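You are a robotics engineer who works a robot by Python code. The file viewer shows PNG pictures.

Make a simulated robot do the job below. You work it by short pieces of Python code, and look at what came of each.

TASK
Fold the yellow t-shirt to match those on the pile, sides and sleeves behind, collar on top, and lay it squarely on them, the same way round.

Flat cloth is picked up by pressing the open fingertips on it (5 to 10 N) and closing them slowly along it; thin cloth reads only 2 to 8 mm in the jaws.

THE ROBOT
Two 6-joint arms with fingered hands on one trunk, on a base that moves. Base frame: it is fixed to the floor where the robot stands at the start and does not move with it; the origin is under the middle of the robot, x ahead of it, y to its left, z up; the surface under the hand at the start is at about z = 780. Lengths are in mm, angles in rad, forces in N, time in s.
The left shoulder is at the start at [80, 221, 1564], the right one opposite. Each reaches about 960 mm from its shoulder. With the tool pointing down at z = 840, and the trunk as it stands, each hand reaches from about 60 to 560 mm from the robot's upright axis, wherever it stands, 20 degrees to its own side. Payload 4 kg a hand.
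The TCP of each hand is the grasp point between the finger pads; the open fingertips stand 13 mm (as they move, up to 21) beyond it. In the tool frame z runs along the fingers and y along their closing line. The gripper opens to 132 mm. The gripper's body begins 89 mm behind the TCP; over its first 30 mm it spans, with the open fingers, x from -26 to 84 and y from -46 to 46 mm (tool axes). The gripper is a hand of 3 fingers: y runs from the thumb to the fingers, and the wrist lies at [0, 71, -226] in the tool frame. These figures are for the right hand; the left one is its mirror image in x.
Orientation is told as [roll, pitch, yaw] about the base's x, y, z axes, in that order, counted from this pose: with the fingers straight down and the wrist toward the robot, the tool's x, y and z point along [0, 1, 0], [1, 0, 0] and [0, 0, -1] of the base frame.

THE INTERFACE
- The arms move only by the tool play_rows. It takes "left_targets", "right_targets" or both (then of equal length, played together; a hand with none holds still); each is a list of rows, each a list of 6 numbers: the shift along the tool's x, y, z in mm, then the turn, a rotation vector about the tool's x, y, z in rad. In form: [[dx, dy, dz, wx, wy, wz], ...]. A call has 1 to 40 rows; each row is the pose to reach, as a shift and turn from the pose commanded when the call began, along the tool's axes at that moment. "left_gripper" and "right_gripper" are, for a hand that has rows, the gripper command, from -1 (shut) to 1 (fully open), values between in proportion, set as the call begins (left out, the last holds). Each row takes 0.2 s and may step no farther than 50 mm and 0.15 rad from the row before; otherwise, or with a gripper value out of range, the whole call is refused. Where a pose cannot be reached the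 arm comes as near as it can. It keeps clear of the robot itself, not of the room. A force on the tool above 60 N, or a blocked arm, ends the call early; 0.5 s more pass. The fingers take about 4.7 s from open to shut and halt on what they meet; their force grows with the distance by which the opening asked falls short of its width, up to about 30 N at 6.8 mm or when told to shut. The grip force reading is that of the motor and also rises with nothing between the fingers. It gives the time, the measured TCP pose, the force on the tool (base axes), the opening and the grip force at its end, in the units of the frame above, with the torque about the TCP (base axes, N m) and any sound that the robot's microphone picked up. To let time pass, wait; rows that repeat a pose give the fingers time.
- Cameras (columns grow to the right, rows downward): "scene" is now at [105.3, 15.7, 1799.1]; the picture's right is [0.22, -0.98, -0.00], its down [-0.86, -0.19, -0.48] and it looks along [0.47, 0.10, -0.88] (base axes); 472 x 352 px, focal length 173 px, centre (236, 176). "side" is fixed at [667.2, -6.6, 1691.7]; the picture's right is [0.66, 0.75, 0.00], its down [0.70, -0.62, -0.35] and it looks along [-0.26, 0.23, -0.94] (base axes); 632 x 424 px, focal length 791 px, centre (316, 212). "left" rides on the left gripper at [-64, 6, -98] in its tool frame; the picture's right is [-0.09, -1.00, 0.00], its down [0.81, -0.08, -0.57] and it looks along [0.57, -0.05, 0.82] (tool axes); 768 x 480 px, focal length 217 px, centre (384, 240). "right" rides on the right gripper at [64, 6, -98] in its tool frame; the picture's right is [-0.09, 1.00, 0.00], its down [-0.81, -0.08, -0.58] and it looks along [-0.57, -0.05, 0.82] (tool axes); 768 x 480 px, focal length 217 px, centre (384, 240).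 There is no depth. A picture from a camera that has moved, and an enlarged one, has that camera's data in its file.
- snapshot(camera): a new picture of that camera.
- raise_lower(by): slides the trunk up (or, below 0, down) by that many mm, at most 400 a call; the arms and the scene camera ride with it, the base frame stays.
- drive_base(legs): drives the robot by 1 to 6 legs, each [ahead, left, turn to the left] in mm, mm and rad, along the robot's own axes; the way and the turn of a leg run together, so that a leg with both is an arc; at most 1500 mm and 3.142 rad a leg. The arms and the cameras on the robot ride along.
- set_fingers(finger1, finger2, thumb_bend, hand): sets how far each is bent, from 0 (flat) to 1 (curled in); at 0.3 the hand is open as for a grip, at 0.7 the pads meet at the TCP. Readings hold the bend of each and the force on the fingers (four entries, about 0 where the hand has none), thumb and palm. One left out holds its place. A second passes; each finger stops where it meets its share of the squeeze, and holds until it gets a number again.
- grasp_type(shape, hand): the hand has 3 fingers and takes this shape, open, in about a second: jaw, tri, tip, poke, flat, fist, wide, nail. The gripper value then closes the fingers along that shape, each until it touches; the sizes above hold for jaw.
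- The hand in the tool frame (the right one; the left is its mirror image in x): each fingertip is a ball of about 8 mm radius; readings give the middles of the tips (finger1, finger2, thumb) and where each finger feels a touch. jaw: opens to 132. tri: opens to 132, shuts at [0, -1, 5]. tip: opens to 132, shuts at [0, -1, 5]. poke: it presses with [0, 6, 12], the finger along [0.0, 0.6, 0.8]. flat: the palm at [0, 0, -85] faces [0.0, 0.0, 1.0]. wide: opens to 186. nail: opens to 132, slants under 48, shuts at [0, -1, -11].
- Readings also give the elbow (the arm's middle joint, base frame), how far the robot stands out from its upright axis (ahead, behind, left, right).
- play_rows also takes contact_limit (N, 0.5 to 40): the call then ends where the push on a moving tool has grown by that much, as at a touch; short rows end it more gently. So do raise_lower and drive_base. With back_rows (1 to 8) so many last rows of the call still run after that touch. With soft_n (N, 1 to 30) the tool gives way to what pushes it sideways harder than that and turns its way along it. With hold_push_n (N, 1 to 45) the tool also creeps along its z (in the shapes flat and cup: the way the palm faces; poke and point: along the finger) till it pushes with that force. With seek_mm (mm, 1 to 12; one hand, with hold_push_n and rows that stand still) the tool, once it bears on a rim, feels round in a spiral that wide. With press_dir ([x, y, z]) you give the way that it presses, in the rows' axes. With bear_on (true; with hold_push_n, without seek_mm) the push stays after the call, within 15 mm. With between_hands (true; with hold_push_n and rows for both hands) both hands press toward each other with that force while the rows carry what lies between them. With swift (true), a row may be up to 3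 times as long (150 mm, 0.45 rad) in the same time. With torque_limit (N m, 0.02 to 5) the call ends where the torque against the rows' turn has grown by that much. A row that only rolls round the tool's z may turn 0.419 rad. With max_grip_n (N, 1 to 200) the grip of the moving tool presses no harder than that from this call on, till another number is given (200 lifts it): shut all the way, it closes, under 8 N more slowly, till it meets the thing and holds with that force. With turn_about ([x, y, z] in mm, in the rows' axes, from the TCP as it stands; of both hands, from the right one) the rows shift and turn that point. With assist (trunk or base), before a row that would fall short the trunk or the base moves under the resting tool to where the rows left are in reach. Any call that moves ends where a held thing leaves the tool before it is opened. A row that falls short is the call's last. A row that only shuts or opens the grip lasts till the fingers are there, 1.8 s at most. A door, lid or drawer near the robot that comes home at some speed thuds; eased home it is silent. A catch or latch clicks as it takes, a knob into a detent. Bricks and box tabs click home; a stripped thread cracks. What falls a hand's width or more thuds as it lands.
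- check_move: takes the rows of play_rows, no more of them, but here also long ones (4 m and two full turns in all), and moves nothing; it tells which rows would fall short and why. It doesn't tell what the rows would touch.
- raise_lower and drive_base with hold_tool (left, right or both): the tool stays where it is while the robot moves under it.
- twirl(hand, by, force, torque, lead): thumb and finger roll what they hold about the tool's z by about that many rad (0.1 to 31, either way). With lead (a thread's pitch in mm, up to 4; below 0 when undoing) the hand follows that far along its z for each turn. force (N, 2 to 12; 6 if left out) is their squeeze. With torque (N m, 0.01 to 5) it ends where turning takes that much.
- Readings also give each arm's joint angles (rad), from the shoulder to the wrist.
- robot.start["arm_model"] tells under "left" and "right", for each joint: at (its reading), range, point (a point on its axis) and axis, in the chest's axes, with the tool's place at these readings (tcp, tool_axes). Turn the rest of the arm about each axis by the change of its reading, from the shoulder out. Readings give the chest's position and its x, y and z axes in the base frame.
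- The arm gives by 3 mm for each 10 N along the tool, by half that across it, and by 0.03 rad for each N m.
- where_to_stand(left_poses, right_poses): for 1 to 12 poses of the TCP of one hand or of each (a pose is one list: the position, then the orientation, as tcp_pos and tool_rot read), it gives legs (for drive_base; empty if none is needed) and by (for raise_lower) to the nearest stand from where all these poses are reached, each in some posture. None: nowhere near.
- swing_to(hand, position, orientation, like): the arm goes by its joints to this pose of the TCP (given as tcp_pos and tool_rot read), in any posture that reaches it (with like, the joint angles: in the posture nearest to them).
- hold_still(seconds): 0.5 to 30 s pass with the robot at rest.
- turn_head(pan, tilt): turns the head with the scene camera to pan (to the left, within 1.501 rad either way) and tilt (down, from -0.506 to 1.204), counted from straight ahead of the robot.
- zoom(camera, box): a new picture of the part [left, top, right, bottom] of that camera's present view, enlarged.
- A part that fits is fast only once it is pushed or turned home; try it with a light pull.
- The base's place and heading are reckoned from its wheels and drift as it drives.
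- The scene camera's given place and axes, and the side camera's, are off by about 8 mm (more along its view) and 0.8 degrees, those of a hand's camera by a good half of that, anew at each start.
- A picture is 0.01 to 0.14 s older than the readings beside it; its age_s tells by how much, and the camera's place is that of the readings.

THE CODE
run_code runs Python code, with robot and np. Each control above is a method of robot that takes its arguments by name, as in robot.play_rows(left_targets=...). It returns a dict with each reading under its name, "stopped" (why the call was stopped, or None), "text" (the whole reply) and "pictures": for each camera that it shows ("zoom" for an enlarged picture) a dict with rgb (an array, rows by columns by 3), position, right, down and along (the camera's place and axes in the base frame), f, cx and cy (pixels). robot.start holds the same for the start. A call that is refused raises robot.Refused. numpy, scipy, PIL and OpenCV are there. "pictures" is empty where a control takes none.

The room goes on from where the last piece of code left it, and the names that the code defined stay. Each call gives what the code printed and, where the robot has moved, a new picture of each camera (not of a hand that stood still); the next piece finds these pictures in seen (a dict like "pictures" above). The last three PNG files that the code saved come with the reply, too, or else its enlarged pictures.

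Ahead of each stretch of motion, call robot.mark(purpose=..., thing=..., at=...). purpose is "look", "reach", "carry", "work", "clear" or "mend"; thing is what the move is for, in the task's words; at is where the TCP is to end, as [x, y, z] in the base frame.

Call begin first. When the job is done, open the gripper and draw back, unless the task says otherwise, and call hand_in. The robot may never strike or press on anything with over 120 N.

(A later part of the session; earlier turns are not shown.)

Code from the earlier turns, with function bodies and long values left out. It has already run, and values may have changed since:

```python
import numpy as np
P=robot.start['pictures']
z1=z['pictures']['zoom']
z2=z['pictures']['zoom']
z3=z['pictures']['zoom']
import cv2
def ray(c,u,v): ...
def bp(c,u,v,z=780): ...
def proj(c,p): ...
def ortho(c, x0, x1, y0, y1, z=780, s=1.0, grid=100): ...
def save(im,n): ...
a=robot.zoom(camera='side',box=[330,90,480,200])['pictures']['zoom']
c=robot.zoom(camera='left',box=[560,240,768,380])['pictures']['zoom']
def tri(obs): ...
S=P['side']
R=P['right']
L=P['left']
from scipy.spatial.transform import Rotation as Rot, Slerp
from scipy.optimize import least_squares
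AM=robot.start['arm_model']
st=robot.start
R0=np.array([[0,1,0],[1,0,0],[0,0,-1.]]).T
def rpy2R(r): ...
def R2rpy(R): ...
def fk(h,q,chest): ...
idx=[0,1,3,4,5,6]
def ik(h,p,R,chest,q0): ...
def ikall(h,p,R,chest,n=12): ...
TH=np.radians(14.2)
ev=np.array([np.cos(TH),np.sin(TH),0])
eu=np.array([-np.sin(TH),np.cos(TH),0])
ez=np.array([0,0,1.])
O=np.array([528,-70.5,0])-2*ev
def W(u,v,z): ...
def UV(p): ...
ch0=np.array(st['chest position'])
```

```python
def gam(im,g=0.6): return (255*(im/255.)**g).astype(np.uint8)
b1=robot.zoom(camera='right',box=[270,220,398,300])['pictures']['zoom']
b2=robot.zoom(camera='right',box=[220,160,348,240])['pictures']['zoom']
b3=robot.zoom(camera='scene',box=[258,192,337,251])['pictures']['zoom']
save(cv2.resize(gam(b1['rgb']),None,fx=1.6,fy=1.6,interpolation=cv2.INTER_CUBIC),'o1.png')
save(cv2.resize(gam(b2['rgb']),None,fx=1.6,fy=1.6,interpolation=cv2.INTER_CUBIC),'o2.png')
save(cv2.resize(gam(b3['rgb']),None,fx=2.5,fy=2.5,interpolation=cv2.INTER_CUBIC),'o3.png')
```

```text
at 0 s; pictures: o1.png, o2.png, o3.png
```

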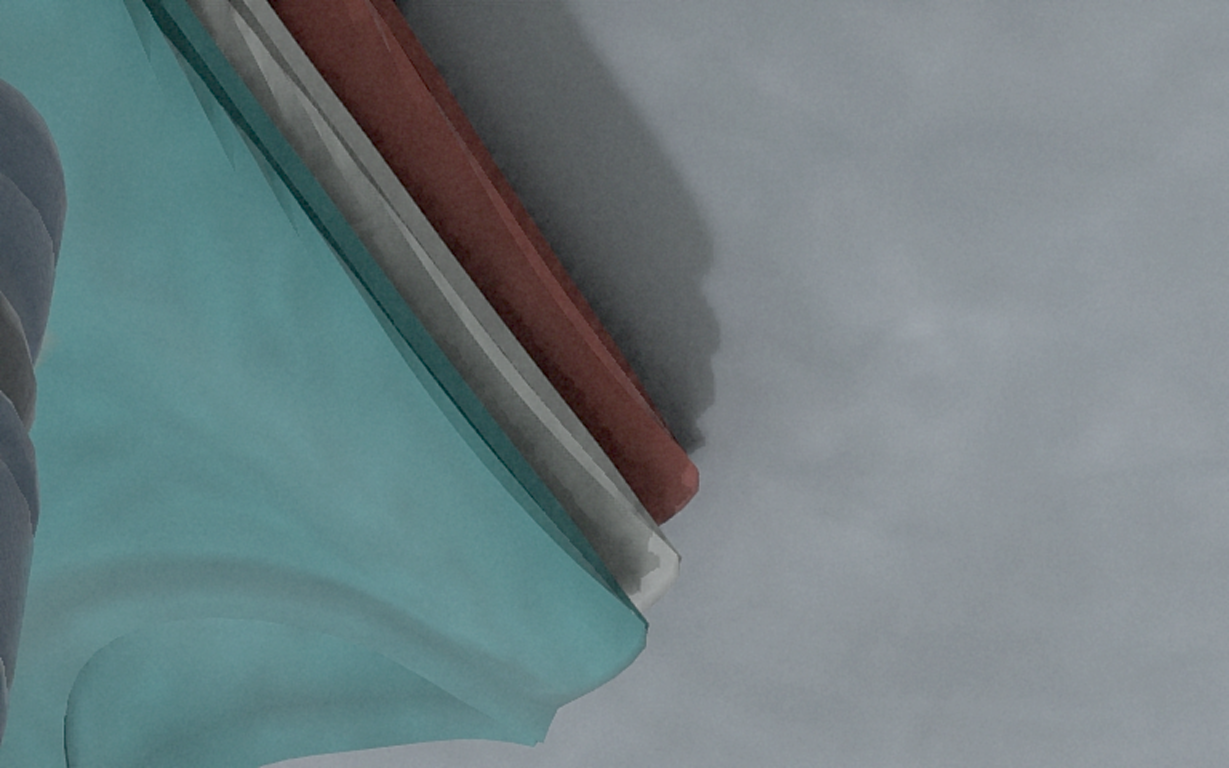

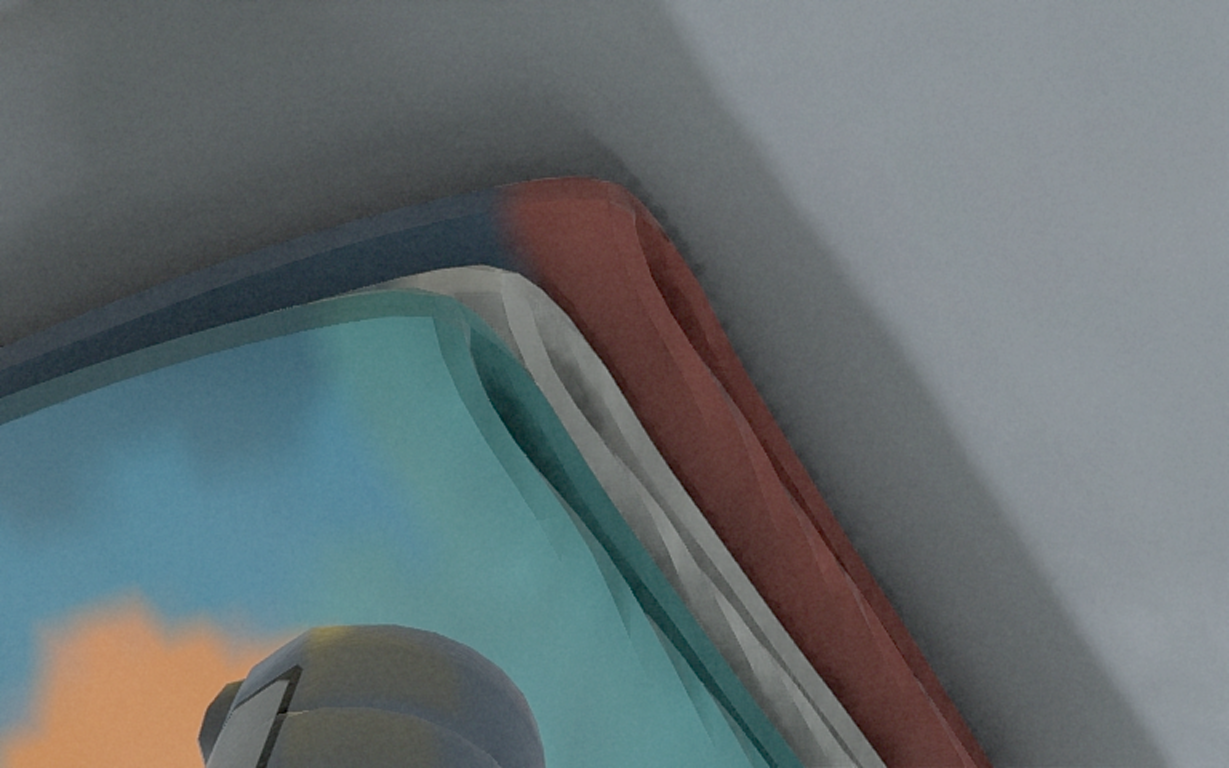

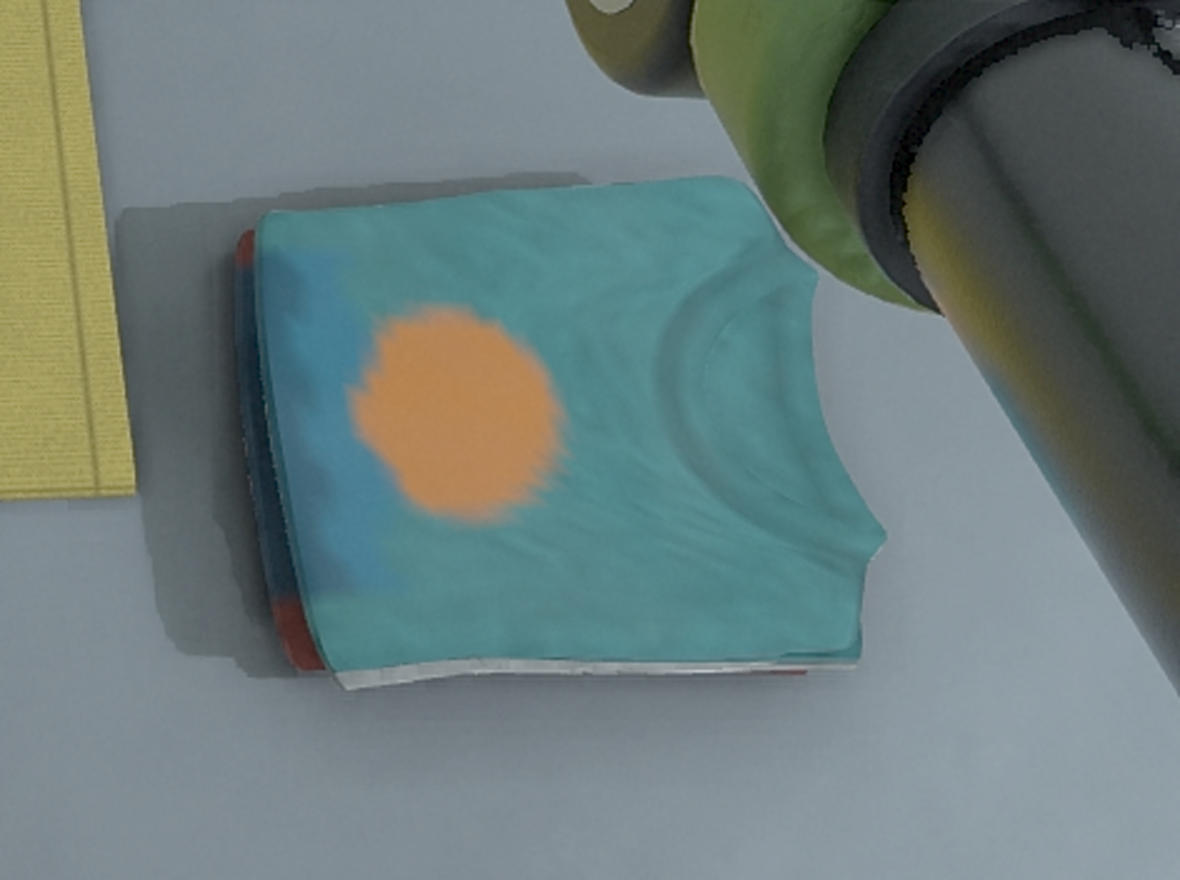

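```python
cmd={h:(np.array(st[h+'_tcp_pos'],float),rpy2R(st[h+'_tool_rot'])) for h in('left','right')}
last=st
def RT(yaw,tv=0,tu=0):
    # yaw (deg) from the shirt's cross axis; tv/tu: fingers lean toward +v / +u (deg)
    return Rot.from_rotvec(-eu*np.radians(tv)).as_matrix()@Rot.from_rotvec(ev*np.radians(tu)).as_matrix()@rpy2R([0,0,TH+np.radians(yaw)])
print(RT(0,20,0)[:,2]@ev,RT(0,0,20)[:,2]@eu)
def rows(h,poses):
    p0,Rs=cmd[h];out=[];prev=np.zeros(3)
    for p,R in poses:
        w=Rot.from_matrix(Rs.T@R).as_rotvec();n=np.linalg.norm(w)
        if n>1e-6:
            w2=w*(n-2*np.pi)/n
            if np.linalg.norm(w2-prev)<np.linalg.norm(w-prev): w=w2
        prev=w
        out.append([float(x) for x in np.r_[Rs.T@(p-p0),w]])
    return out
def sync(r,hs=('left','right')):
    for h in hs: cmd[h]=(np.array(r[h+'_tcp_pos'],float),rpy2R(r[h+'_tool_rot']))
def show(r):
    print('t',r['t'],'stopped',r['stopped'],'chest',r['chest position'])
    for h in('left','right'):
        print(h,'uvz',UV(r[h+'_tcp_pos']),'rot',np.degrees(r[h+'_tool_rot']).round(1),'F',r[h+'_force'],'w',r[h+'_grip_width'],'gf',r[h+'_gripper_force'],'q',r[h+'_joint angles'])
        print('   tips',r[h+'_fingertips'],'ff',r[h+'_finger forces'])
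def play(Lp=None,Rp=None,lg=None,rg=None,quiet=False,**kw):
    global last
    a={}
    if Lp is not None: a['left_targets']=rows('left',Lp)
    if Rp is not None: a['right_targets']=rows('right',Rp)
    if lg is not None: a['left_gripper']=lg
    if rg is not None: a['right_gripper']=rg
    r=robot.play_rows(**a,**kw);last=r
    for h,pp in(('left',Lp),('right',Rp)):
        if pp is None: continue
        if r['stopped'] or 'hold_push_n' in kw or np.linalg.norm(np.array(r[h+'_tcp_pos'])-pp[-1][0])>4: sync(r,[h])
        else: cmd[h]=pp[-1]
    if not quiet: show(r)
    return r
def check(Lp=None,Rp=None):
    a={}
    if Lp is not None: a['left_targets']=rows('left',Lp)
    if Rp is not None: a['right_targets']=rows('right',Rp)
    print(robot.check_move(**a)['text'])
def sim(h,poses,q=None,ch=None,every=1):
    q=np.array(last[h+'_joint angles']) if q is None else q
    ch=np.array(last['chest position']) if ch is None else ch
    out=[]
    for i,(p,R) in enumerate(poses):
        q,e=ik(h,p,R,ch,q);pts=fk(h,q,ch)[2];out.append(pts)
        if i%every==0 or e>1 or i==len(poses)-1: print(h,i,'err %.1f'%e,q[idx],'tcp',UV(p).round(),'wrist',UV(pts[5]).round())
    return q,np.array(out)
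def ss(t): t=np.clip(t,0,1); return t*t*(3-2*t)
def ease(n,a=0.2):
    t=(np.arange(n)+0.5)/n; v=np.minimum(1,np.minimum(t,1-t)/a); return np.cumsum(v)/v.sum()
def G(w): return float(np.clip(w/66-1,-1,1))
def steps(h,poses):
    pp=[cmd[h]]+list(poses)
    return max(np.linalg.norm(b[0]-a[0]) for a,b in zip(pp,pp[1:])),max(Rot.from_matrix(a[1].T@b[1]).magnitude() for a,b in zip(pp,pp[1:]))
N=28;s=ease(N,0.15)
pL=W(320,207,965);pR=W(24,131,965)
Lp=[];Rp=[]
for t in s:
    p=cmd['left'][0]+(pL-cmd['left'][0])*ss(t*1.3)-ev*35*np.sin(np.pi*t)
    Lp.append((p,Rot.from_euler('y',-0.499*(1-ss(t))).as_matrix()@rpy2R([0,0,(TH+np.radians(-176))*t])))
    p=cmd['right'][0]+(pR-cmd['right'][0])*ss(t)-eu*50*np.sin(np.pi*t)
    Rp.append((p,Rot.from_euler('y',-0.12*np.sin(np.pi*t)).as_matrix()@rpy2R([0,0,(TH+np.radians(174))*t])))
print(steps('left',Lp),steps('right',Rp))
qL,a_=sim('left',Lp,every=3);qR,b_=sim('right',Rp,every=3)
print('wrist gap',np.linalg.norm(a_[:,5]-b_[:,5],axis=1).min())
check(Lp,Rp)
```

```text
0.34202014332566855 0.34202014332566855
(np.float64(11.393437015257486), 0.12267752540245896) (np.float64(9.08457530638091), 0.13877308150173595)
left 0 err 0.0 [-0.    0.65  0.95 -0.01 -1.81 -0.01] tcp [ 233.  268. 1033.] wrist [ 244.  223. 1265.]
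left 3 err 0.0 [-0.03  0.62  1.01 -0.14 -1.82 -0.18] tcp [ 236.  258. 1031.] wrist [ 232.  210. 1262.]
left 6 err 0.0 [-0.06  0.54  1.1  -0.36 -1.81 -0.5 ] tcp [ 249.  236. 1021.] wrist [ 222.  184. 1250.]
left 9 err 0.0 [-0.07  0.46  1.17 -0.55 -1.74 -0.83] tcp [ 268.  214. 1006.] wrist [ 223.  158. 1231.]
left 12 err 0.0 [-0.06  0.38  1.24 -0.67 -1.61 -1.17] tcp [289. 194. 989.] wrist [ 234.  135. 1212.]
left 15 err 0.0 [-0.04  0.33  1.28 -0.71 -1.43 -1.5 ] tcp [307. 182. 975.] wrist [ 251.  119. 1196.]
left 18 err 0.0 [-0.01  0.3   1.29 -0.67 -1.24 -1.86] tcp [319. 180. 966.] wrist [ 269.  114. 1188.]
left 21 err 0.0 [ 0.03  0.31  1.28 -0.52 -1.07 -2.25] tcp [320. 190. 965.] wrist [ 286.  121. 1189.]
left 24 err 0.0 [ 0.08  0.33  1.26 -0.29 -0.94 -2.68] tcp [320. 202. 965.] wrist [ 306.  132. 1190.]
left 27 err 0.0 [ 0.09  0.34  1.25 -0.18 -0.91 -2.86] tcp [320. 207. 965.] wrist [ 315.  136. 1191.]
right 0 err 0.0 [-0.18  0.89  0.39  0.11 -1.97  0.17] tcp [-63.  93. 998.] wrist [ -79.  162. 1223.]
right 3 err 0.0 [-0.19  0.84  0.49 -0.05 -2.   -0.07] tcp [-74.  94. 997.] wrist [ -71.  158. 1225.]
right 6 err 0.0 [-0.23  0.75  0.66 -0.32 -1.97 -0.47] tcp [-83.  98. 994.] wrist [ -50.  146. 1223.]
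right 9 err 0.0 [-0.27  0.66  0.8  -0.54 -1.85 -0.84] tcp [-84. 103. 989.] wrist [ -25.  127. 1217.]
right 12 err 0.0 [-0.31  0.58  0.91 -0.68 -1.66 -1.16] tcp [-74. 110. 983.] wrist [  -0.  106. 1208.]
right 15 err 0.0 [-0.35  0.51  1.   -0.74 -1.45 -1.46] tcp [-57. 117. 977.] wrist [  20.   85. 1199.]
right 18 err 0.0 [-0.38  0.46  1.06 -0.72 -1.22 -1.78] tcp [-33. 123. 972.] wrist [  34.   68. 1192.]
right 21 err 0.0 [-0.39  0.43  1.09 -0.58 -1.02 -2.17] tcp [ -7. 128. 967.] wrist [  39.   59. 1189.]
right 24 err 0.0 [-0.38  0.43  1.1  -0.32 -0.89 -2.63] tcp [ 16. 131. 965.] wrist [  35.   59. 1190.]
right 27 err 0.0 [-0.37  0.44  1.1  -0.19 -0.86 -2.83] tcp [ 24. 131. 965.] wrist [  31.   61. 1191.]
wrist gap 233.05003080343386
every row is in reach
left fingertips at the last pose, as now bent (base frame): [[573.0, 278.0, 961.0], [580.0, 255.0, 961.0], [718.0, 313.0, 962.0]]
right fingertips at the last pose, as now bent (base frame): [[573.0, -39.0, 962.0], [569.0, -15.0, 962.0], [718.0, -5.0, 963.0]]
at 0 s; pictures: scene, side
```

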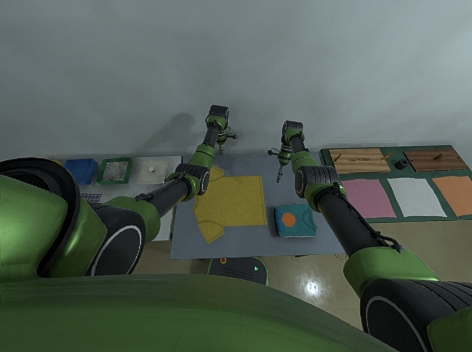

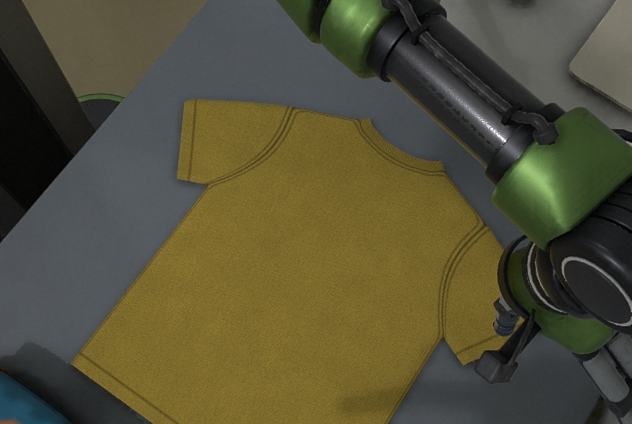

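```python
Lp=[];Rp=[]
for t in s:
    p=cmd['left'][0]+(pL-cmd['left'][0])*ss(t*1.2)-ev*12*np.sin(np.pi*t)
    Lp.append((p,Rot.from_euler('y',-0.499*(1-ss(t))).as_matrix()@rpy2R([0,0,(TH+np.radians(-176))*t])))
    p=cmd['right'][0]+(pR-cmd['right'][0])*ss(t)
    Rp.append((p,Rot.from_euler('y',-0.12*np.sin(np.pi*t)).as_matrix()@rpy2R([0,0,(TH+np.radians(174))*t])))
qL,a_=sim('left',Lp,every=30);qR,b_=sim('right',Rp,every=30)
print('wrist gap',np.linalg.norm(a_[:,5]-b_[:,5],axis=1).min())
robot.mark(purpose='reach',thing='yellow t-shirt: far sleeve and far hem corner',at=[float(x) for x in W(320,207,800)])
r=play(Lp,Rp,G(40),G(36))
if not r['stopped']:
    r=robot.raise_lower(by=-120);last=r;show(r);sync(r)
```

```text
left 0 err 0.0 [-0.    0.65  0.95 -0.01 -1.81 -0.01] tcp [ 233.  268. 1033.] wrist [ 244.  223. 1265.]
left 27 err 0.0 [ 0.09  0.34  1.25 -0.18 -0.91 -2.86] tcp [320. 207. 965.] wrist [ 315.  136. 1191.]
right 0 err 0.0 [-0.18  0.89  0.39  0.11 -1.97  0.17] tcp [-63.  93. 998.] wrist [ -79.  162. 1223.]
right 27 err 0.0 [-0.37  0.44  1.1  -0.19 -0.86 -2.83] tcp [ 24. 131. 965.] wrist [  31.   61. 1191.]
wrist gap 184.82608981518277
t 2.4 stopped None chest [5.8, 0.5, 1563.4]
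left uvz [ 235.41  261.99 1032.2 ] rot [  6.4 -27.2 -14.5] F [0.0, -0.1, 0.0] w 39.1 gf 0.0 q [-0.024, 0.621, 0.0, 1.018, -0.14, -1.836, -0.19]
   tips [[-11.8, 27.6, 5.0], [11.6, 28.0, 4.8], [0.7, -28.9, 3.3]] ff [0.1, 0.0, 0.0, 0.1, 0.0, 0.0]
right uvz [-61.51  95.06 996.3 ] rot [-0.4 -1.2 11.9] F [-0.2, 0.1, 0.5] w 33.8 gf 0.1 q [-0.206, 0.819, 0.0, 0.539, -0.007, -2.032, 0.0]
   tips [[11.8, 24.6, 4.3], [-11.7, 24.7, 4.1], [1.0, -27.2, 2.9]] ff [0.0, 0.1, 0.0, 0.0, 0.0, 0.0]
t 4.6 stopped None chest [5.1, 0.5, 1443.5]
left uvz [235.61 261.63 913.3 ] rot [  6.4 -27.3 -14.5] F [-0.5, 0.4, 0.6] w 39.1 gf 0.1 q [-0.024, 0.621, 0.0, 1.021, -0.14, -1.836, -0.19]
   tips [[-11.8, 27.6, 5.0], [11.6, 28.0, 4.8], [0.7, -28.9, 3.3]] ff [0.0, 0.0, 0.0, 0.0, 0.0, 0.1]
right uvz [-61.26  95.32 876.6 ] rot [-0.3 -1.2 11.9] F [-0.3, 0.3, 0.1] w 34.6 gf 0.0 q [-0.206, 0.827, 0.0, 0.524, -0.007, -2.025, 0.0]
   tips [[12.0, 26.0, 5.1], [-12.0, 26.0, 5.1], [1.0, -27.2, 2.9]] ff [0.0, 0.0, 0.1, 0.0, 0.0, 0.1]
at 5 s; pictures: scene, right, left, side
```

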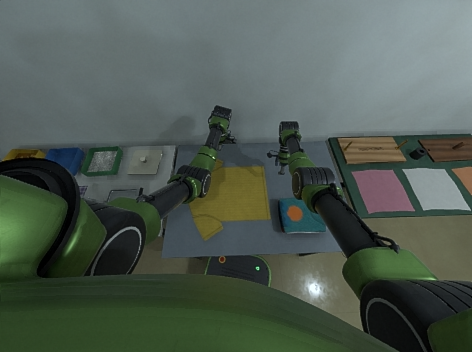

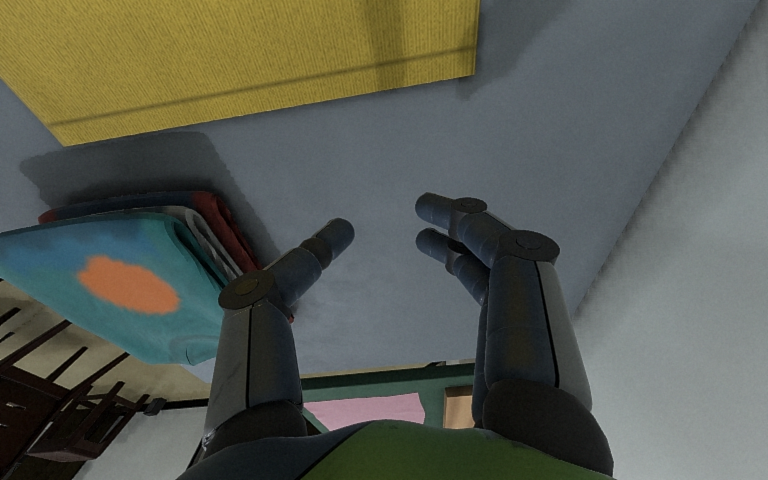

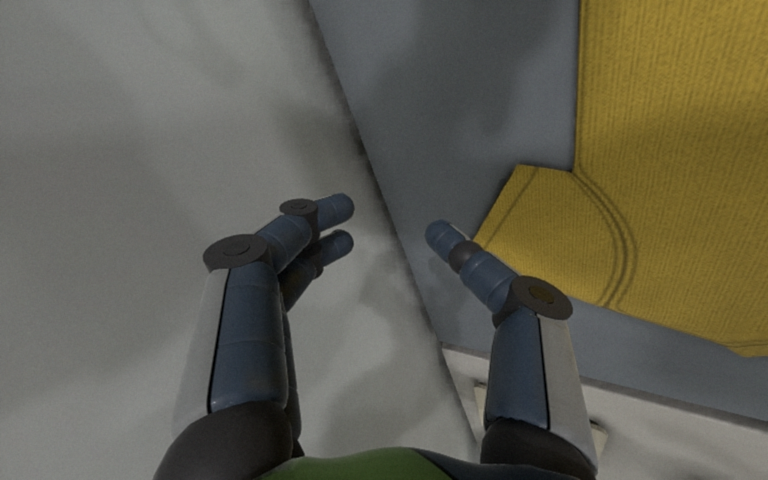

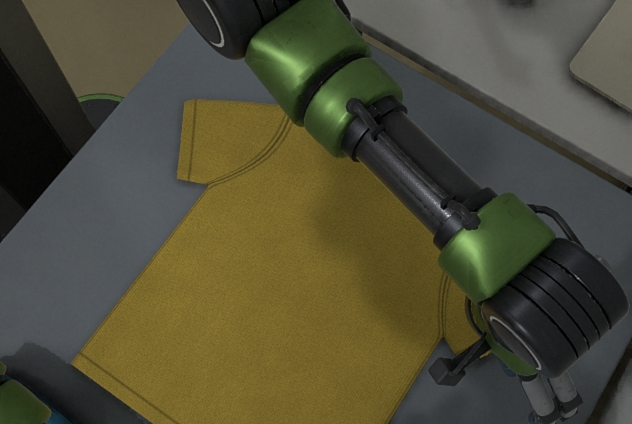

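```python
def play(Lp=None,Rp=None,lg=None,rg=None,quiet=False,**kw):
    global last
    a={}
    if Lp is not None: a['left_targets']=rows('left',Lp)
    if Rp is not None: a['right_targets']=rows('right',Rp)
    if lg is not None: a['left_gripper']=lg
    if rg is not None: a['right_gripper']=rg
    r=robot.play_rows(**a,**kw);last=r;ok=not r['stopped']
    for h,pp in(('left',Lp),('right',Rp)):
        if pp is None: continue
        off=np.linalg.norm(np.array(r[h+'_tcp_pos'])-pp[-1][0])>4 or Rot.from_matrix(rpy2R(r[h+'_tool_rot']).T@pp[-1][1]).magnitude()>0.04
        if r['stopped'] or 'hold_push_n' in kw or off: sync(r,[h])
        else: cmd[h]=pp[-1]
        if off: ok=False
    r['ok']=ok
    keys=tuple(k+':' for k in r.keys())
    ex=[l for l in r['text'].split('\n') if not l.startswith(keys)]
    if ex: print('TEXT:',ex)
    if not quiet: show(r)
    return r
N=24;s=ease(N,0.15)
pL=W(320,207,845);pR=W(24,131,845)
eL=Rot.from_matrix(cmd['left'][1]@R0.T).as_euler('zyx');eR=Rot.from_matrix(cmd['right'][1]@R0.T).as_euler('zyx')
print(eL,eR)
Lp=[];Rp=[]
for t in s:
    p=cmd['left'][0]+(pL-cmd['left'][0])*ss(t*1.1)-ev*12*np.sin(np.pi*t)
    Lp.append((p,Rot.from_euler('zyx',[eL[0]+(TH+np.radians(-176)-eL[0])*t,eL[1]*(1-ss(t)),eL[2]*(1-ss(t))]).as_matrix()@R0))
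    p=cmd['right'][0]+(pR-cmd['right'][0])*ss(t)
    Rp.append((p,Rot.from_euler('zyx',[eR[0]+(TH+np.radians(174)-eR[0])*t,eR[1]*(1-t)-0.2*np.sin(np.pi*t**0.6),eR[2]*(1-t)]).as_matrix()@R0))
print(steps('left',Lp),steps('right',Rp))
qL,a_=sim('left',Lp,every=2);qR,b_=sim('right',Rp,every=2)
print('wrist gap',np.linalg.norm(a_[:,5]-b_[:,5],axis=1).min())
check(Lp,Rp)
```

```text
[-0.23 -0.49 -0.01] [ 0.21 -0.02 -0.  ]
(np.float64(9.958560297721723), 0.13203577851979875) (np.float64(7.143918221856829), 0.1523199299627767)
left 0 err 0.0 [-0.03  0.63  0.98 -0.15 -1.82 -0.2 ] tcp [236. 261. 913.] wrist [ 232.  214. 1145.]
left 2 err 0.0 [-0.04  0.62  1.   -0.24 -1.81 -0.32] tcp [237. 259. 912.] wrist [ 224.  207. 1143.]
left 4 err 0.0 [-0.06  0.59  1.04 -0.38 -1.77 -0.53] tcp [242. 252. 908.] wrist [ 215.  195. 1136.]
left 6 err 0.0 [-0.07  0.55  1.07 -0.52 -1.72 -0.76] tcp [252. 242. 900.] wrist [ 212.  182. 1125.]
left 8 err 0.0 [-0.08  0.51  1.11 -0.62 -1.64 -0.99] tcp [264. 233. 890.] wrist [ 215.  169. 1113.]
left 10 err 0.0 [-0.07  0.46  1.14 -0.69 -1.54 -1.23] tcp [277. 223. 880.] wrist [ 223.  157. 1100.]
left 12 err 0.0 [-0.05  0.42  1.17 -0.72 -1.41 -1.47] tcp [291. 214. 869.] wrist [ 236.  146. 1088.]
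left 14 err 0.0 [-0.03  0.38  1.2  -0.69 -1.28 -1.73] tcp [303. 207. 859.] wrist [ 252.  138. 1079.]
left 16 err 0.0 [ 0.01  0.36  1.22 -0.62 -1.15 -2.01] tcp [313. 203. 851.] wrist [ 270.  133. 1073.]
left 18 err 0.0 [ 0.04  0.34  1.24 -0.49 -1.03 -2.31] tcp [319. 202. 846.] wrist [ 288.  132. 1070.]
left 20 err 0.0 [ 0.07  0.34  1.24 -0.32 -0.95 -2.64] tcp [320. 205. 845.] wrist [ 304.  135. 1070.]
left 22 err 0.0 [ 0.09  0.34  1.24 -0.2  -0.91 -2.83] tcp [320. 207. 845.] wrist [ 314.  136. 1071.]
left 23 err 0.0 [ 0.09  0.34  1.24 -0.18 -0.91 -2.86] tcp [320. 207. 845.] wrist [ 315.  136. 1071.]
right 0 err 0.3 [-0.21  0.81  0.55 -0.02 -2.01 -0.02] tcp [-61.  95. 877.] wrist [ -59.  155. 1105.]
right 1 err 3.2 [-0.22  0.77  0.62 -0.07 -2.01 -0.07] tcp [-61.  95. 877.] wrist [ -53.  149. 1105.]
right 2 err 4.3 [-0.24  0.72  0.72 -0.14 -2.01 -0.16] tcp [-60.  96. 876.] wrist [ -43.  140. 1105.]
right 3 err 1.1 [-0.26  0.65  0.84 -0.24 -2.01 -0.3 ] tcp [-58.  96. 876.] wrist [ -28.  128. 1107.]
right 4 err 0.0 [-0.28  0.62  0.9  -0.33 -1.98 -0.43] tcp [-56.  98. 874.] wrist [ -14.  119. 1106.]
right 6 err 0.0 [-0.33  0.58  0.95 -0.49 -1.89 -0.67] tcp [-47. 101. 871.] wrist [  13.  106. 1100.]
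right 8 err 0.0 [-0.38  0.55  0.98 -0.62 -1.77 -0.9 ] tcp [-37. 106. 868.] wrist [  36.   94. 1092.]
right 10 err 0.0 [-0.41  0.52  1.   -0.72 -1.64 -1.12] tcp [-25. 111. 863.] wrist [  55.   83. 1084.]
right 12 err 0.0 [-0.44  0.5   1.02 -0.77 -1.49 -1.34] tcp [-12. 116. 858.] wrist [  68.   73. 1077.]
right 14 err 0.0 [-0.45  0.47  1.04 -0.77 -1.32 -1.58] tcp [ -0. 121. 854.] wrist [  73.   65. 1072.]
right 16 err 0.0 [-0.45  0.45  1.06 -0.72 -1.16 -1.85] tcp [ 10. 125. 850.] wrist [  71.   59. 1069.]
right 18 err 0.0 [-0.43  0.44  1.08 -0.59 -1.01 -2.17] tcp [ 18. 129. 847.] wrist [  61.   56. 1068.]
right 20 err 0.0 [-0.4   0.43  1.09 -0.37 -0.89 -2.56] tcp [ 23. 131. 845.] wrist [  45.   58. 1069.]
right 22 err 0.0 [-0.38  0.44  1.09 -0.22 -0.86 -2.8 ] tcp [ 24. 131. 845.] wrist [  33.   60. 1070.]
right 23 err 0.0 [-0.37  0.44  1.09 -0.19 -0.86 -2.83] tcp [ 24. 131. 845.] wrist [  31.   61. 1071.]
wrist gap 182.70700684147494
right hand would fall short: row 2, 3, 4, 5 (row 2: joint 5 at its end (1 is at the shoulder); short by 2.0 mm and 0.087 rad; another posture of the arm reaches the last pose; with assist the robot looks for a place from which the rows are in reach)
left fingertips at the last pose, as now bent (base frame): [[618.0, 293.0, 839.0], [626.0, 270.0, 839.0], [676.0, 300.0, 840.0]]
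right fingertips at the last pose, as now bent (base frame): [[621.0, -32.0, 841.0], [618.0, -8.0, 841.0], [672.0, -13.0, 842.0]]
at 5 s; pictures: scene, side
```

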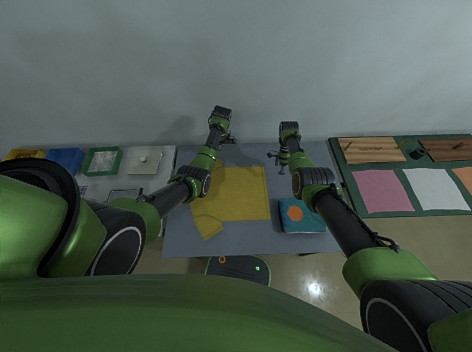

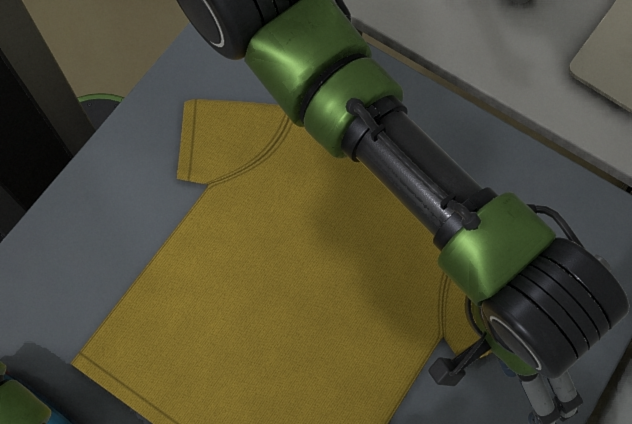

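```python
def jpath(h,p,R,s,qg):
    ch=np.array(last['chest position']);q0=np.array(last[h+'_joint angles'])
    q0,_=ik(h,*cmd[h],ch,q0) if False else (q0,0)
    q1,e=ik(h,p,R,ch,qg);assert e<1,e
    pf,Rf,_=fk(h,q0,ch);dp=cmd[h][0]-pf;dR=Rot.from_matrix(cmd[h][1]@Rf.T).as_rotvec()
    out=[]
    for t in s:
        pp,RR,_=fk(h,q0+(q1-q0)*t,ch)
        RR=Rot.from_rotvec(dR*(1-t)).as_matrix()@Rot.from_matrix(RR).as_matrix()
        out.append((pp+dp*(1-t),RR))
    out[-1]=(p,R)
    return out
N=26;s=ease(N,0.15)
Rp=jpath('right',pR,RT(174),s,qR)
Lp=[]
for t in s:
    p=cmd['left'][0]+(pL-cmd['left'][0])*ss(t*1.1)-ev*12*np.sin(np.pi*t)
    Lp.append((p,Rot.from_euler('zyx',[eL[0]+(TH+np.radians(-176)-eL[0])*t,eL[1]*(1-ss(t)),eL[2]*(1-ss(t))]).as_matrix()@R0))
print(steps('left',Lp),steps('right',Rp))
qL,a_=sim('left',Lp,every=50);qR,b_=sim('right',Rp,every=2)
print('wrist gap',np.linalg.norm(a_[:,5]-b_[:,5],axis=1).min())
print([round(float(np.degrees(np.arccos(-R[2,2]))),0) for p,R in Rp])
check(Lp,Rp)
```

```text
(np.float64(9.211075309724214), 0.12213503215876283) (np.float64(15.605022131446866), 0.15170000421139088)
left 0 err 0.0 [-0.02  0.63  0.98 -0.15 -1.82 -0.2 ] tcp [236. 261. 913.] wrist [ 232.  214. 1145.]
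left 25 err 0.0 [ 0.09  0.34  1.24 -0.18 -0.91 -2.86] tcp [320. 207. 845.] wrist [ 315.  136. 1071.]
right 0 err 0.0 [-0.21  0.88  0.41 -0.01 -1.96 -0.02] tcp [-60.  97. 876.] wrist [ -62.  161. 1103.]
right 2 err 0.0 [-0.21  0.85  0.46 -0.02 -1.92 -0.15] tcp [-46. 107. 870.] wrist [ -57.  158. 1101.]
right 4 err 0.0 [-0.23  0.8   0.53 -0.03 -1.83 -0.39] tcp [-20. 123. 864.] wrist [ -48.  151. 1097.]
right 6 err 0.0 [-0.24  0.76  0.6  -0.05 -1.73 -0.65] tcp [  5. 133. 860.] wrist [ -38.  144. 1092.]
right 8 err 0.0 [-0.26  0.72  0.66 -0.07 -1.63 -0.9 ] tcp [ 27. 136. 859.] wrist [ -29.  136. 1089.]
right 10 err 0.0 [-0.27  0.68  0.72 -0.08 -1.53 -1.16] tcp [ 45. 134. 858.] wrist [ -20.  128. 1085.]
right 12 err 0.0 [-0.29  0.64  0.78 -0.1  -1.43 -1.42] tcp [ 57. 129. 856.] wrist [ -11.  119. 1082.]
right 14 err 0.0 [-0.3   0.61  0.84 -0.12 -1.33 -1.67] tcp [ 63. 122. 852.] wrist [  -3.  110. 1079.]
right 16 err 0.0 [-0.32  0.57  0.9  -0.13 -1.22 -1.93] tcp [ 62. 116. 847.] wrist [   5.  100. 1076.]
right 18 err 0.0 [-0.34  0.53  0.95 -0.15 -1.12 -2.19] tcp [ 56. 114. 843.] wrist [  13.   89. 1074.]
right 20 err 0.0 [-0.35  0.49  1.01 -0.17 -1.02 -2.44] tcp [ 45. 117. 840.] wrist [  21.   78. 1073.]
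right 22 err 0.0 [-0.37  0.46  1.06 -0.18 -0.92 -2.69] tcp [ 32. 124. 842.] wrist [  27.   67. 1071.]
right 24 err 0.0 [-0.37  0.44  1.09 -0.19 -0.87 -2.82] tcp [ 25. 130. 845.] wrist [  31.   62. 1071.]
right 25 err 0.0 [-0.37  0.44  1.09 -0.19 -0.86 -2.83] tcp [ 24. 131. 845.] wrist [  31.   61. 1071.]
wrist gap 241.95821756868997
[2.0, 3.0, 7.0, 11.0, 16.0, 20.0, 24.0, 27.0, 29.0, 32.0, 33.0, 34.0, 34.0, 34.0, 33.0, 32.0, 29.0, 27.0, 23.0, 20.0, 15.0, 11.0, 6.0, 3.0, 1.0, 0.0]
every row is in reach
left fingertips at the last pose, as now bent (base frame): [[618.0, 293.0, 839.0], [626.0, 270.0, 839.0], [676.0, 300.0, 840.0]]
right fingertips at the last pose, as now bent (base frame): [[621.0, -32.0, 841.0], [618.0, -8.0, 841.0], [672.0, -13.0, 842.0]]
at 5 s; pictures: scene, side
```

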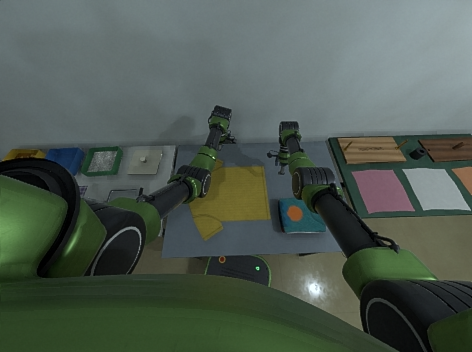

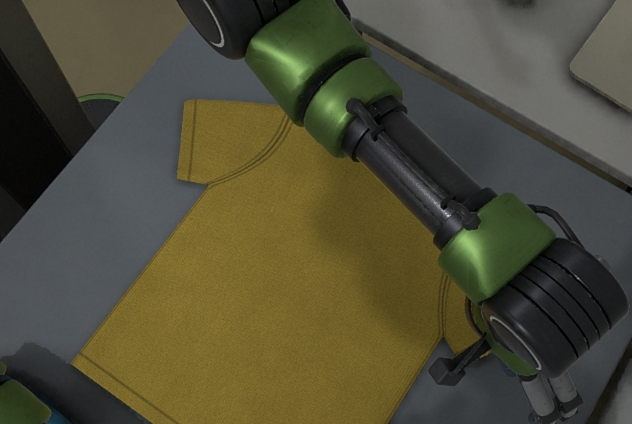

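```python
N=28;s=ease(N,0.15)
Rp=jpath('right',pR,RT(174),s,qR)
Rp=[(cmd['right'][0]+(pR-cmd['right'][0])*(1-(1-t)**2),R) for t,(p,R) in zip(s,Rp)]
Lp=[]
for t in s:
    p=cmd['left'][0]+(pL-cmd['left'][0])*ss(t*1.1)-ev*12*np.sin(np.pi*t)
    Lp.append((p,Rot.from_euler('zyx',[eL[0]+(TH+np.radians(-176)-eL[0])*t,eL[1]*(1-ss(t)),eL[2]*(1-ss(t))]).as_matrix()@R0))
print(steps('left',Lp),steps('right',Rp))
qL,a_=sim('left',Lp,every=50);qR,b_=sim('right',Rp,every=50)
tx=robot.check_move(left_targets=rows('left',Lp),right_targets=rows('right',Rp))['text'];print(tx)
if 'every row is in reach' in tx:
    robot.mark(purpose='reach',thing='yellow t-shirt: far sleeve and far hem corner',at=[float(x) for x in W(320,207,800)])
    r=play(Lp,Rp)
```

```text
(np.float64(8.548262520585073), 0.11338227193799501) (np.float64(7.376445063517245), 0.1408626060544612)
left 0 err 0.0 [-0.02  0.64  0.98 -0.15 -1.82 -0.2 ] tcp [236. 261. 913.] wrist [ 232.  214. 1145.]
left 27 err 0.0 [ 0.09  0.34  1.24 -0.18 -0.91 -2.86] tcp [320. 207. 845.] wrist [ 315.  136. 1071.]
right 0 err 0.0 [-0.21  0.86  0.44 -0.01 -1.97 -0.02] tcp [-60.  96. 876.] wrist [ -63.  160. 1104.]
right 27 err 0.0 [-0.37  0.44  1.09 -0.19 -0.86 -2.83] tcp [ 24. 131. 845.] wrist [  31.   61. 1071.]
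every row is in reach
left fingertips at the last pose, as now bent (base frame): [[618.0, 293.0, 839.0], [626.0, 270.0, 839.0], [676.0, 300.0, 840.0]]
right fingertips at the last pose, as now bent (base frame): [[621.0, -32.0, 841.0], [618.0, -8.0, 841.0], [672.0, -13.0, 842.0]]
t 10.8 stopped None chest [4.1, 0.8, 1443.4]
left uvz [320.61 207.01 844.1 ] rot [  -0.3    0.3 -161.9] F [0.5, -0.2, 0.6] w 39.1 gf 0.1 q [0.091, 0.326, 0.0, 1.269, -0.188, -0.911, -2.857]
   tips [[-11.8, 27.6, 5.0], [11.6, 28.0, 4.8], [0.7, -28.9, 3.3]] ff [0.0, 0.0, 0.0, 0.1, 0.1, 0.0]
right uvz [ 23.57 129.37 844.7 ] rot [   0.2    0.1 -171.8] F [0.4, 0.0, -0.2] w 34.6 gf 0.0 q [-0.375, 0.422, 0.0, 1.127, -0.199, -0.871, -2.836]
   tips [[12.0, 26.0, 5.1], [-12.0, 26.0, 5.1], [1.0, -27.2, 2.9]] ff [0.0, 0.1, 0.0, 0.0, 0.0, 0.0]
at 11 s; pictures: scene, right, left, side
```

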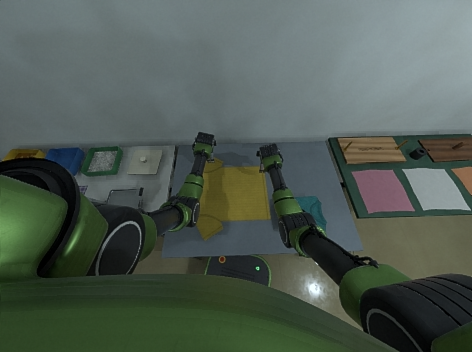

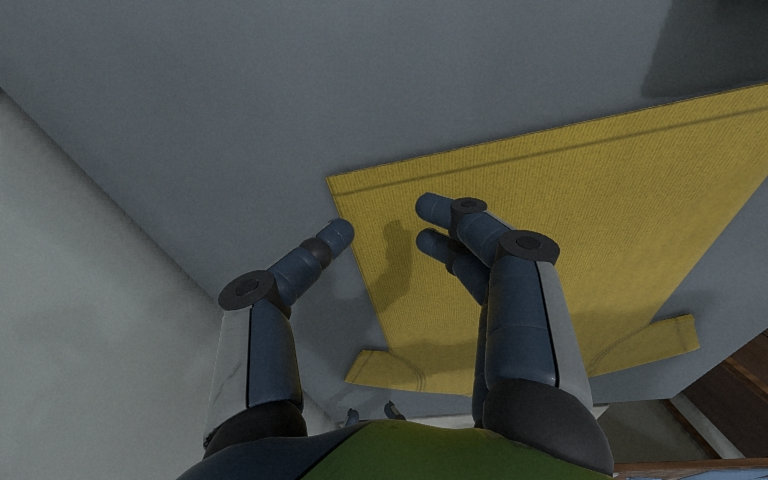

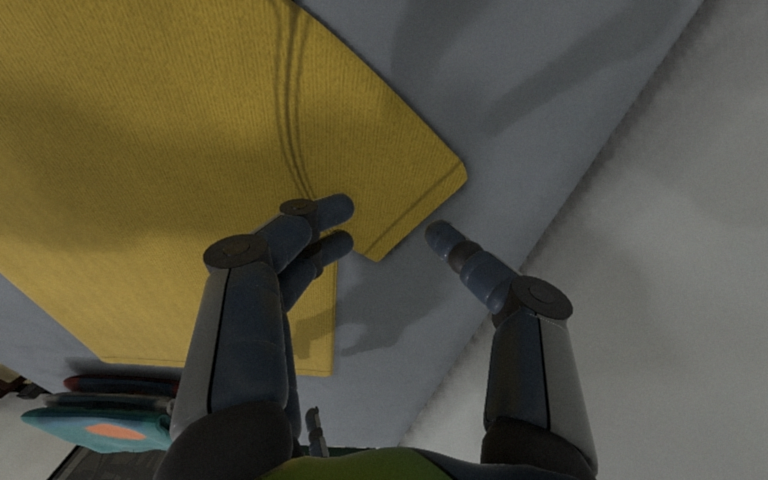

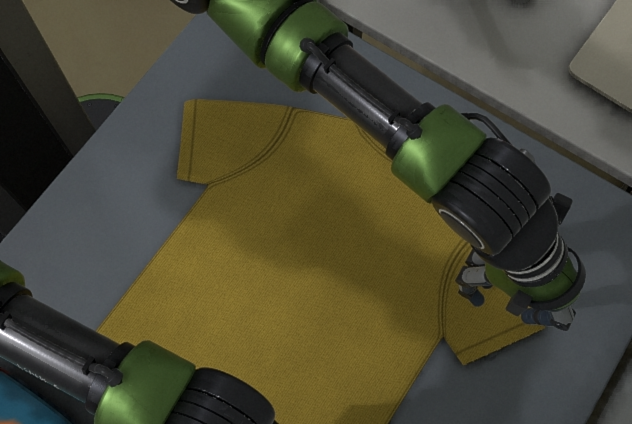

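```python
def orthoS(c,u0,u1,v0,v1,z=782,s=2.0,grid=50,pts=(),g=0.75):
    us=u1-(np.arange(int((u1-u0)*s))+.5)/s; vs=v1-(np.arange(int((v1-v0)*s))+.5)/s
    V,U=np.meshgrid(vs,us,indexing='ij')
    p=O+U[...,None]*eu+V[...,None]*ev+z*ez
    uv=proj(c,p).astype(np.float32)
    im=cv2.remap(np.ascontiguousarray(c['rgb']),uv[...,0]-0.5,uv[...,1]-0.5,cv2.INTER_CUBIC)
    im[((p-c['position'])@c['along'])<0]=0
    im=gam(im,g);ov=im.copy()
    gu=range(int(np.ceil(u0/grid))*grid,int(u1),grid);gv=range(int(np.ceil(v0/grid))*grid,int(v1),grid)
    for v in gv: r=int(round((v1-v)*s)); cv2.line(ov,(0,r),(im.shape[1],r),(255,255,255),1)
    for u in gu: cc=int(round((u1-u)*s)); cv2.line(ov,(cc,0),(cc,im.shape[0]),(255,255,255),1)
    im=cv2.addWeighted(im,0.75,ov,0.25,0)
    for v in gv: cv2.putText(im,str(v),(2,int((v1-v)*s)-2),0,0.4,(255,255,255),1)
    for u in gu: cv2.putText(im,str(u),(int((u1-u)*s)+2,12),0,0.4,(255,255,255),1)
    for q in pts: cv2.circle(im,(int((u1-q[0])*s),int((v1-q[1])*s)),int(8*s),(255,0,0),1)
    return im
def tips(h,r=None):
    r=r or last
    return np.array([UV(np.array(r[h+'_tcp_pos'])+rpy2R(r[h+'_tool_rot'])@np.array(t)) for t in r[h+'_fingertips']])
print(tips('left'),tips('right'))
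save(orthoS(seen['left'],200,450,80,320,s=3,pts=tips('left')),'o1.png')
save(orthoS(seen['right'],-60,200,-20,220,s=3,pts=tips('right')),'o2.png')
print(UV(tri([(seen['right'],326,177),(R,428,66)])[0]),UV(bp(seen['right'],326,177,782)))
print(UV(tri([(seen['left'],378,262),(L,520,166)])[0]),UV(bp(seen['left'],378,262,782)))
```

```text
[[330.54 178.7  839.02]
 [307.16 179.88 839.1 ]
 [321.88 235.91 840.94]] [[ 14.32 102.28 839.6 ]
 [ 38.19 104.77 839.5 ]
 [ 19.74 156.33 841.86]]
[ -0.1  165.06 801.8 ] [  5.6  171.41 782.  ]
[252.52 208.25 788.8 ] [247.26 212.93 782.  ]
at 11 s; pictures: o1.png, o2.png
```

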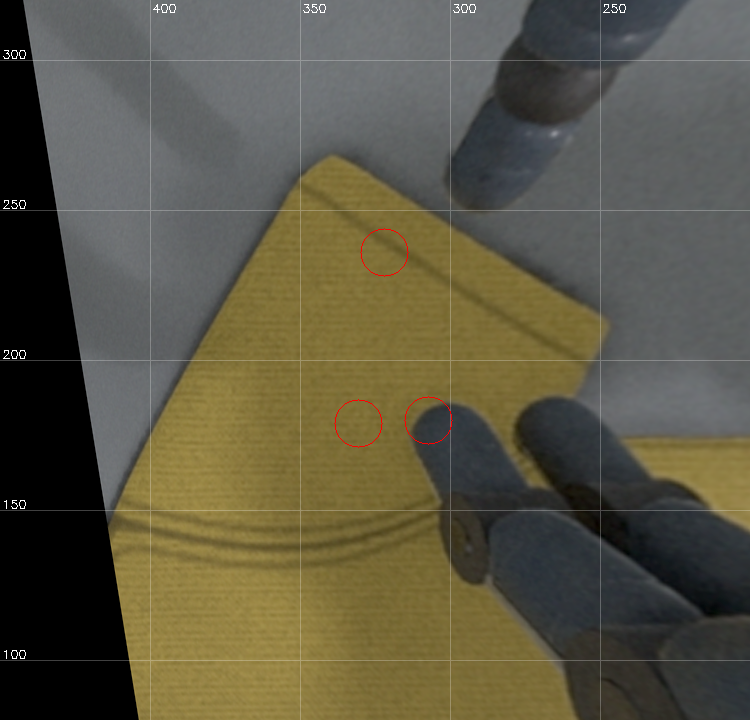

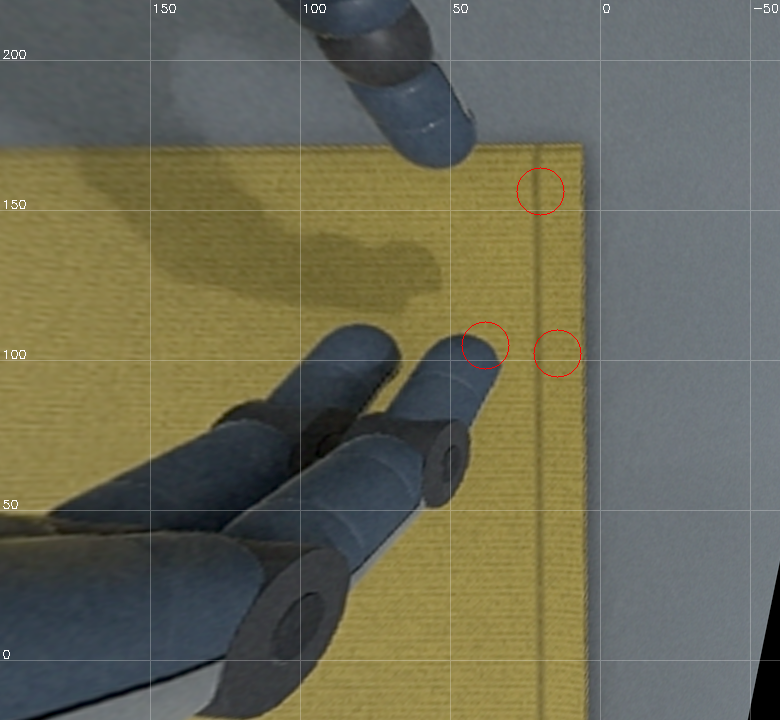

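```python
def lin(h,p,R=None,n=5,s=None):
    p0,Rs=cmd[h];R=Rs if R is None else R
    w=Rot.from_matrix(R@Rs.T).as_rotvec();s=ease(n,0.3) if s is None else s
    return [(p0+(p-p0)*t,Rot.from_rotvec(w*t).as_matrix()@Rs) for t in s]
def still(h,n): return [cmd[h]]*n
r=play(lin('left',W(317,214,803),RT(-176,-2),4),lin('right',W(30,135,803),RT(174,-2.2),4))
r=play(still('left',6),still('right',6),hold_push_n=7)
print(tips('left'),tips('right'))
```

```text
t 12.9 stopped None chest [4.5, 1.0, 1443.4]
left uvz [317.84 214.25 802.  ] rot [  -0.5   -1.9 -161.8] F [0.1, 0.0, 0.9] w 39.1 gf 0.1 q [0.091, 0.398, 0.0, 1.045, -0.204, -0.799, -2.824]
   tips [[-11.8, 27.6, 5.0], [11.6, 28.0, 4.8], [0.7, -28.9, 3.3]] ff [0.1, 0.0, 0.0, 0.1, 0.1, 0.0]
right uvz [ 29.63 132.76 804.  ] rot [   0.4   -2.2 -171.9] F [0.1, -0.3, 0.0] w 34.6 gf 0.0 q [-0.384, 0.497, 0.0, 0.895, -0.225, -0.757, -2.789]
   tips [[12.0, 26.0, 5.1], [-12.0, 26.0, 5.1], [1.0, -27.2, 2.9]] ff [0.1, 0.1, 0.0, 0.1, 0.0, 0.0]
t 14.7 stopped None chest [2.4, 0.4, 1443.5]
left uvz [318.21 214.86 796.1 ] rot [  -0.4   -1.4 -161.8] F [0.7, -0.3, 6.2] w 40.3 gf 0.1 q [0.091, 0.407, 0.0, 1.012, -0.211, -0.766, -2.815]
   tips [[-11.8, 27.6, 5.0], [11.6, 28.0, 4.8], [0.7, -28.9, 3.3]] ff [0.0, 0.0, 0.0, 0.1, 0.1, 0.0]
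right uvz [ 29.41 133.22 795.6 ] rot [   0.4   -1.7 -171.9] F [-0.7, -1.3, 7.8] w 35.7 gf 0.1 q [-0.384, 0.511, 0.0, 0.841, -0.239, -0.712, -2.773]
   tips [[12.0, 26.0, 5.1], [-12.0, 26.0, 5.1], [0.0, -25.7, 3.0]] ff [0.0, 0.1, 0.0, 0.1, 0.1, 0.0]
[[328.08 186.39 791.85]
 [304.71 187.63 791.89]
 [319.54 243.65 792.1 ]] [[ 20.21 105.96 791.37]
 [ 44.08 108.5  791.2 ]
 [ 26.67 158.68 791.83]]
at 15 s; pictures: scene, right, left, side
```

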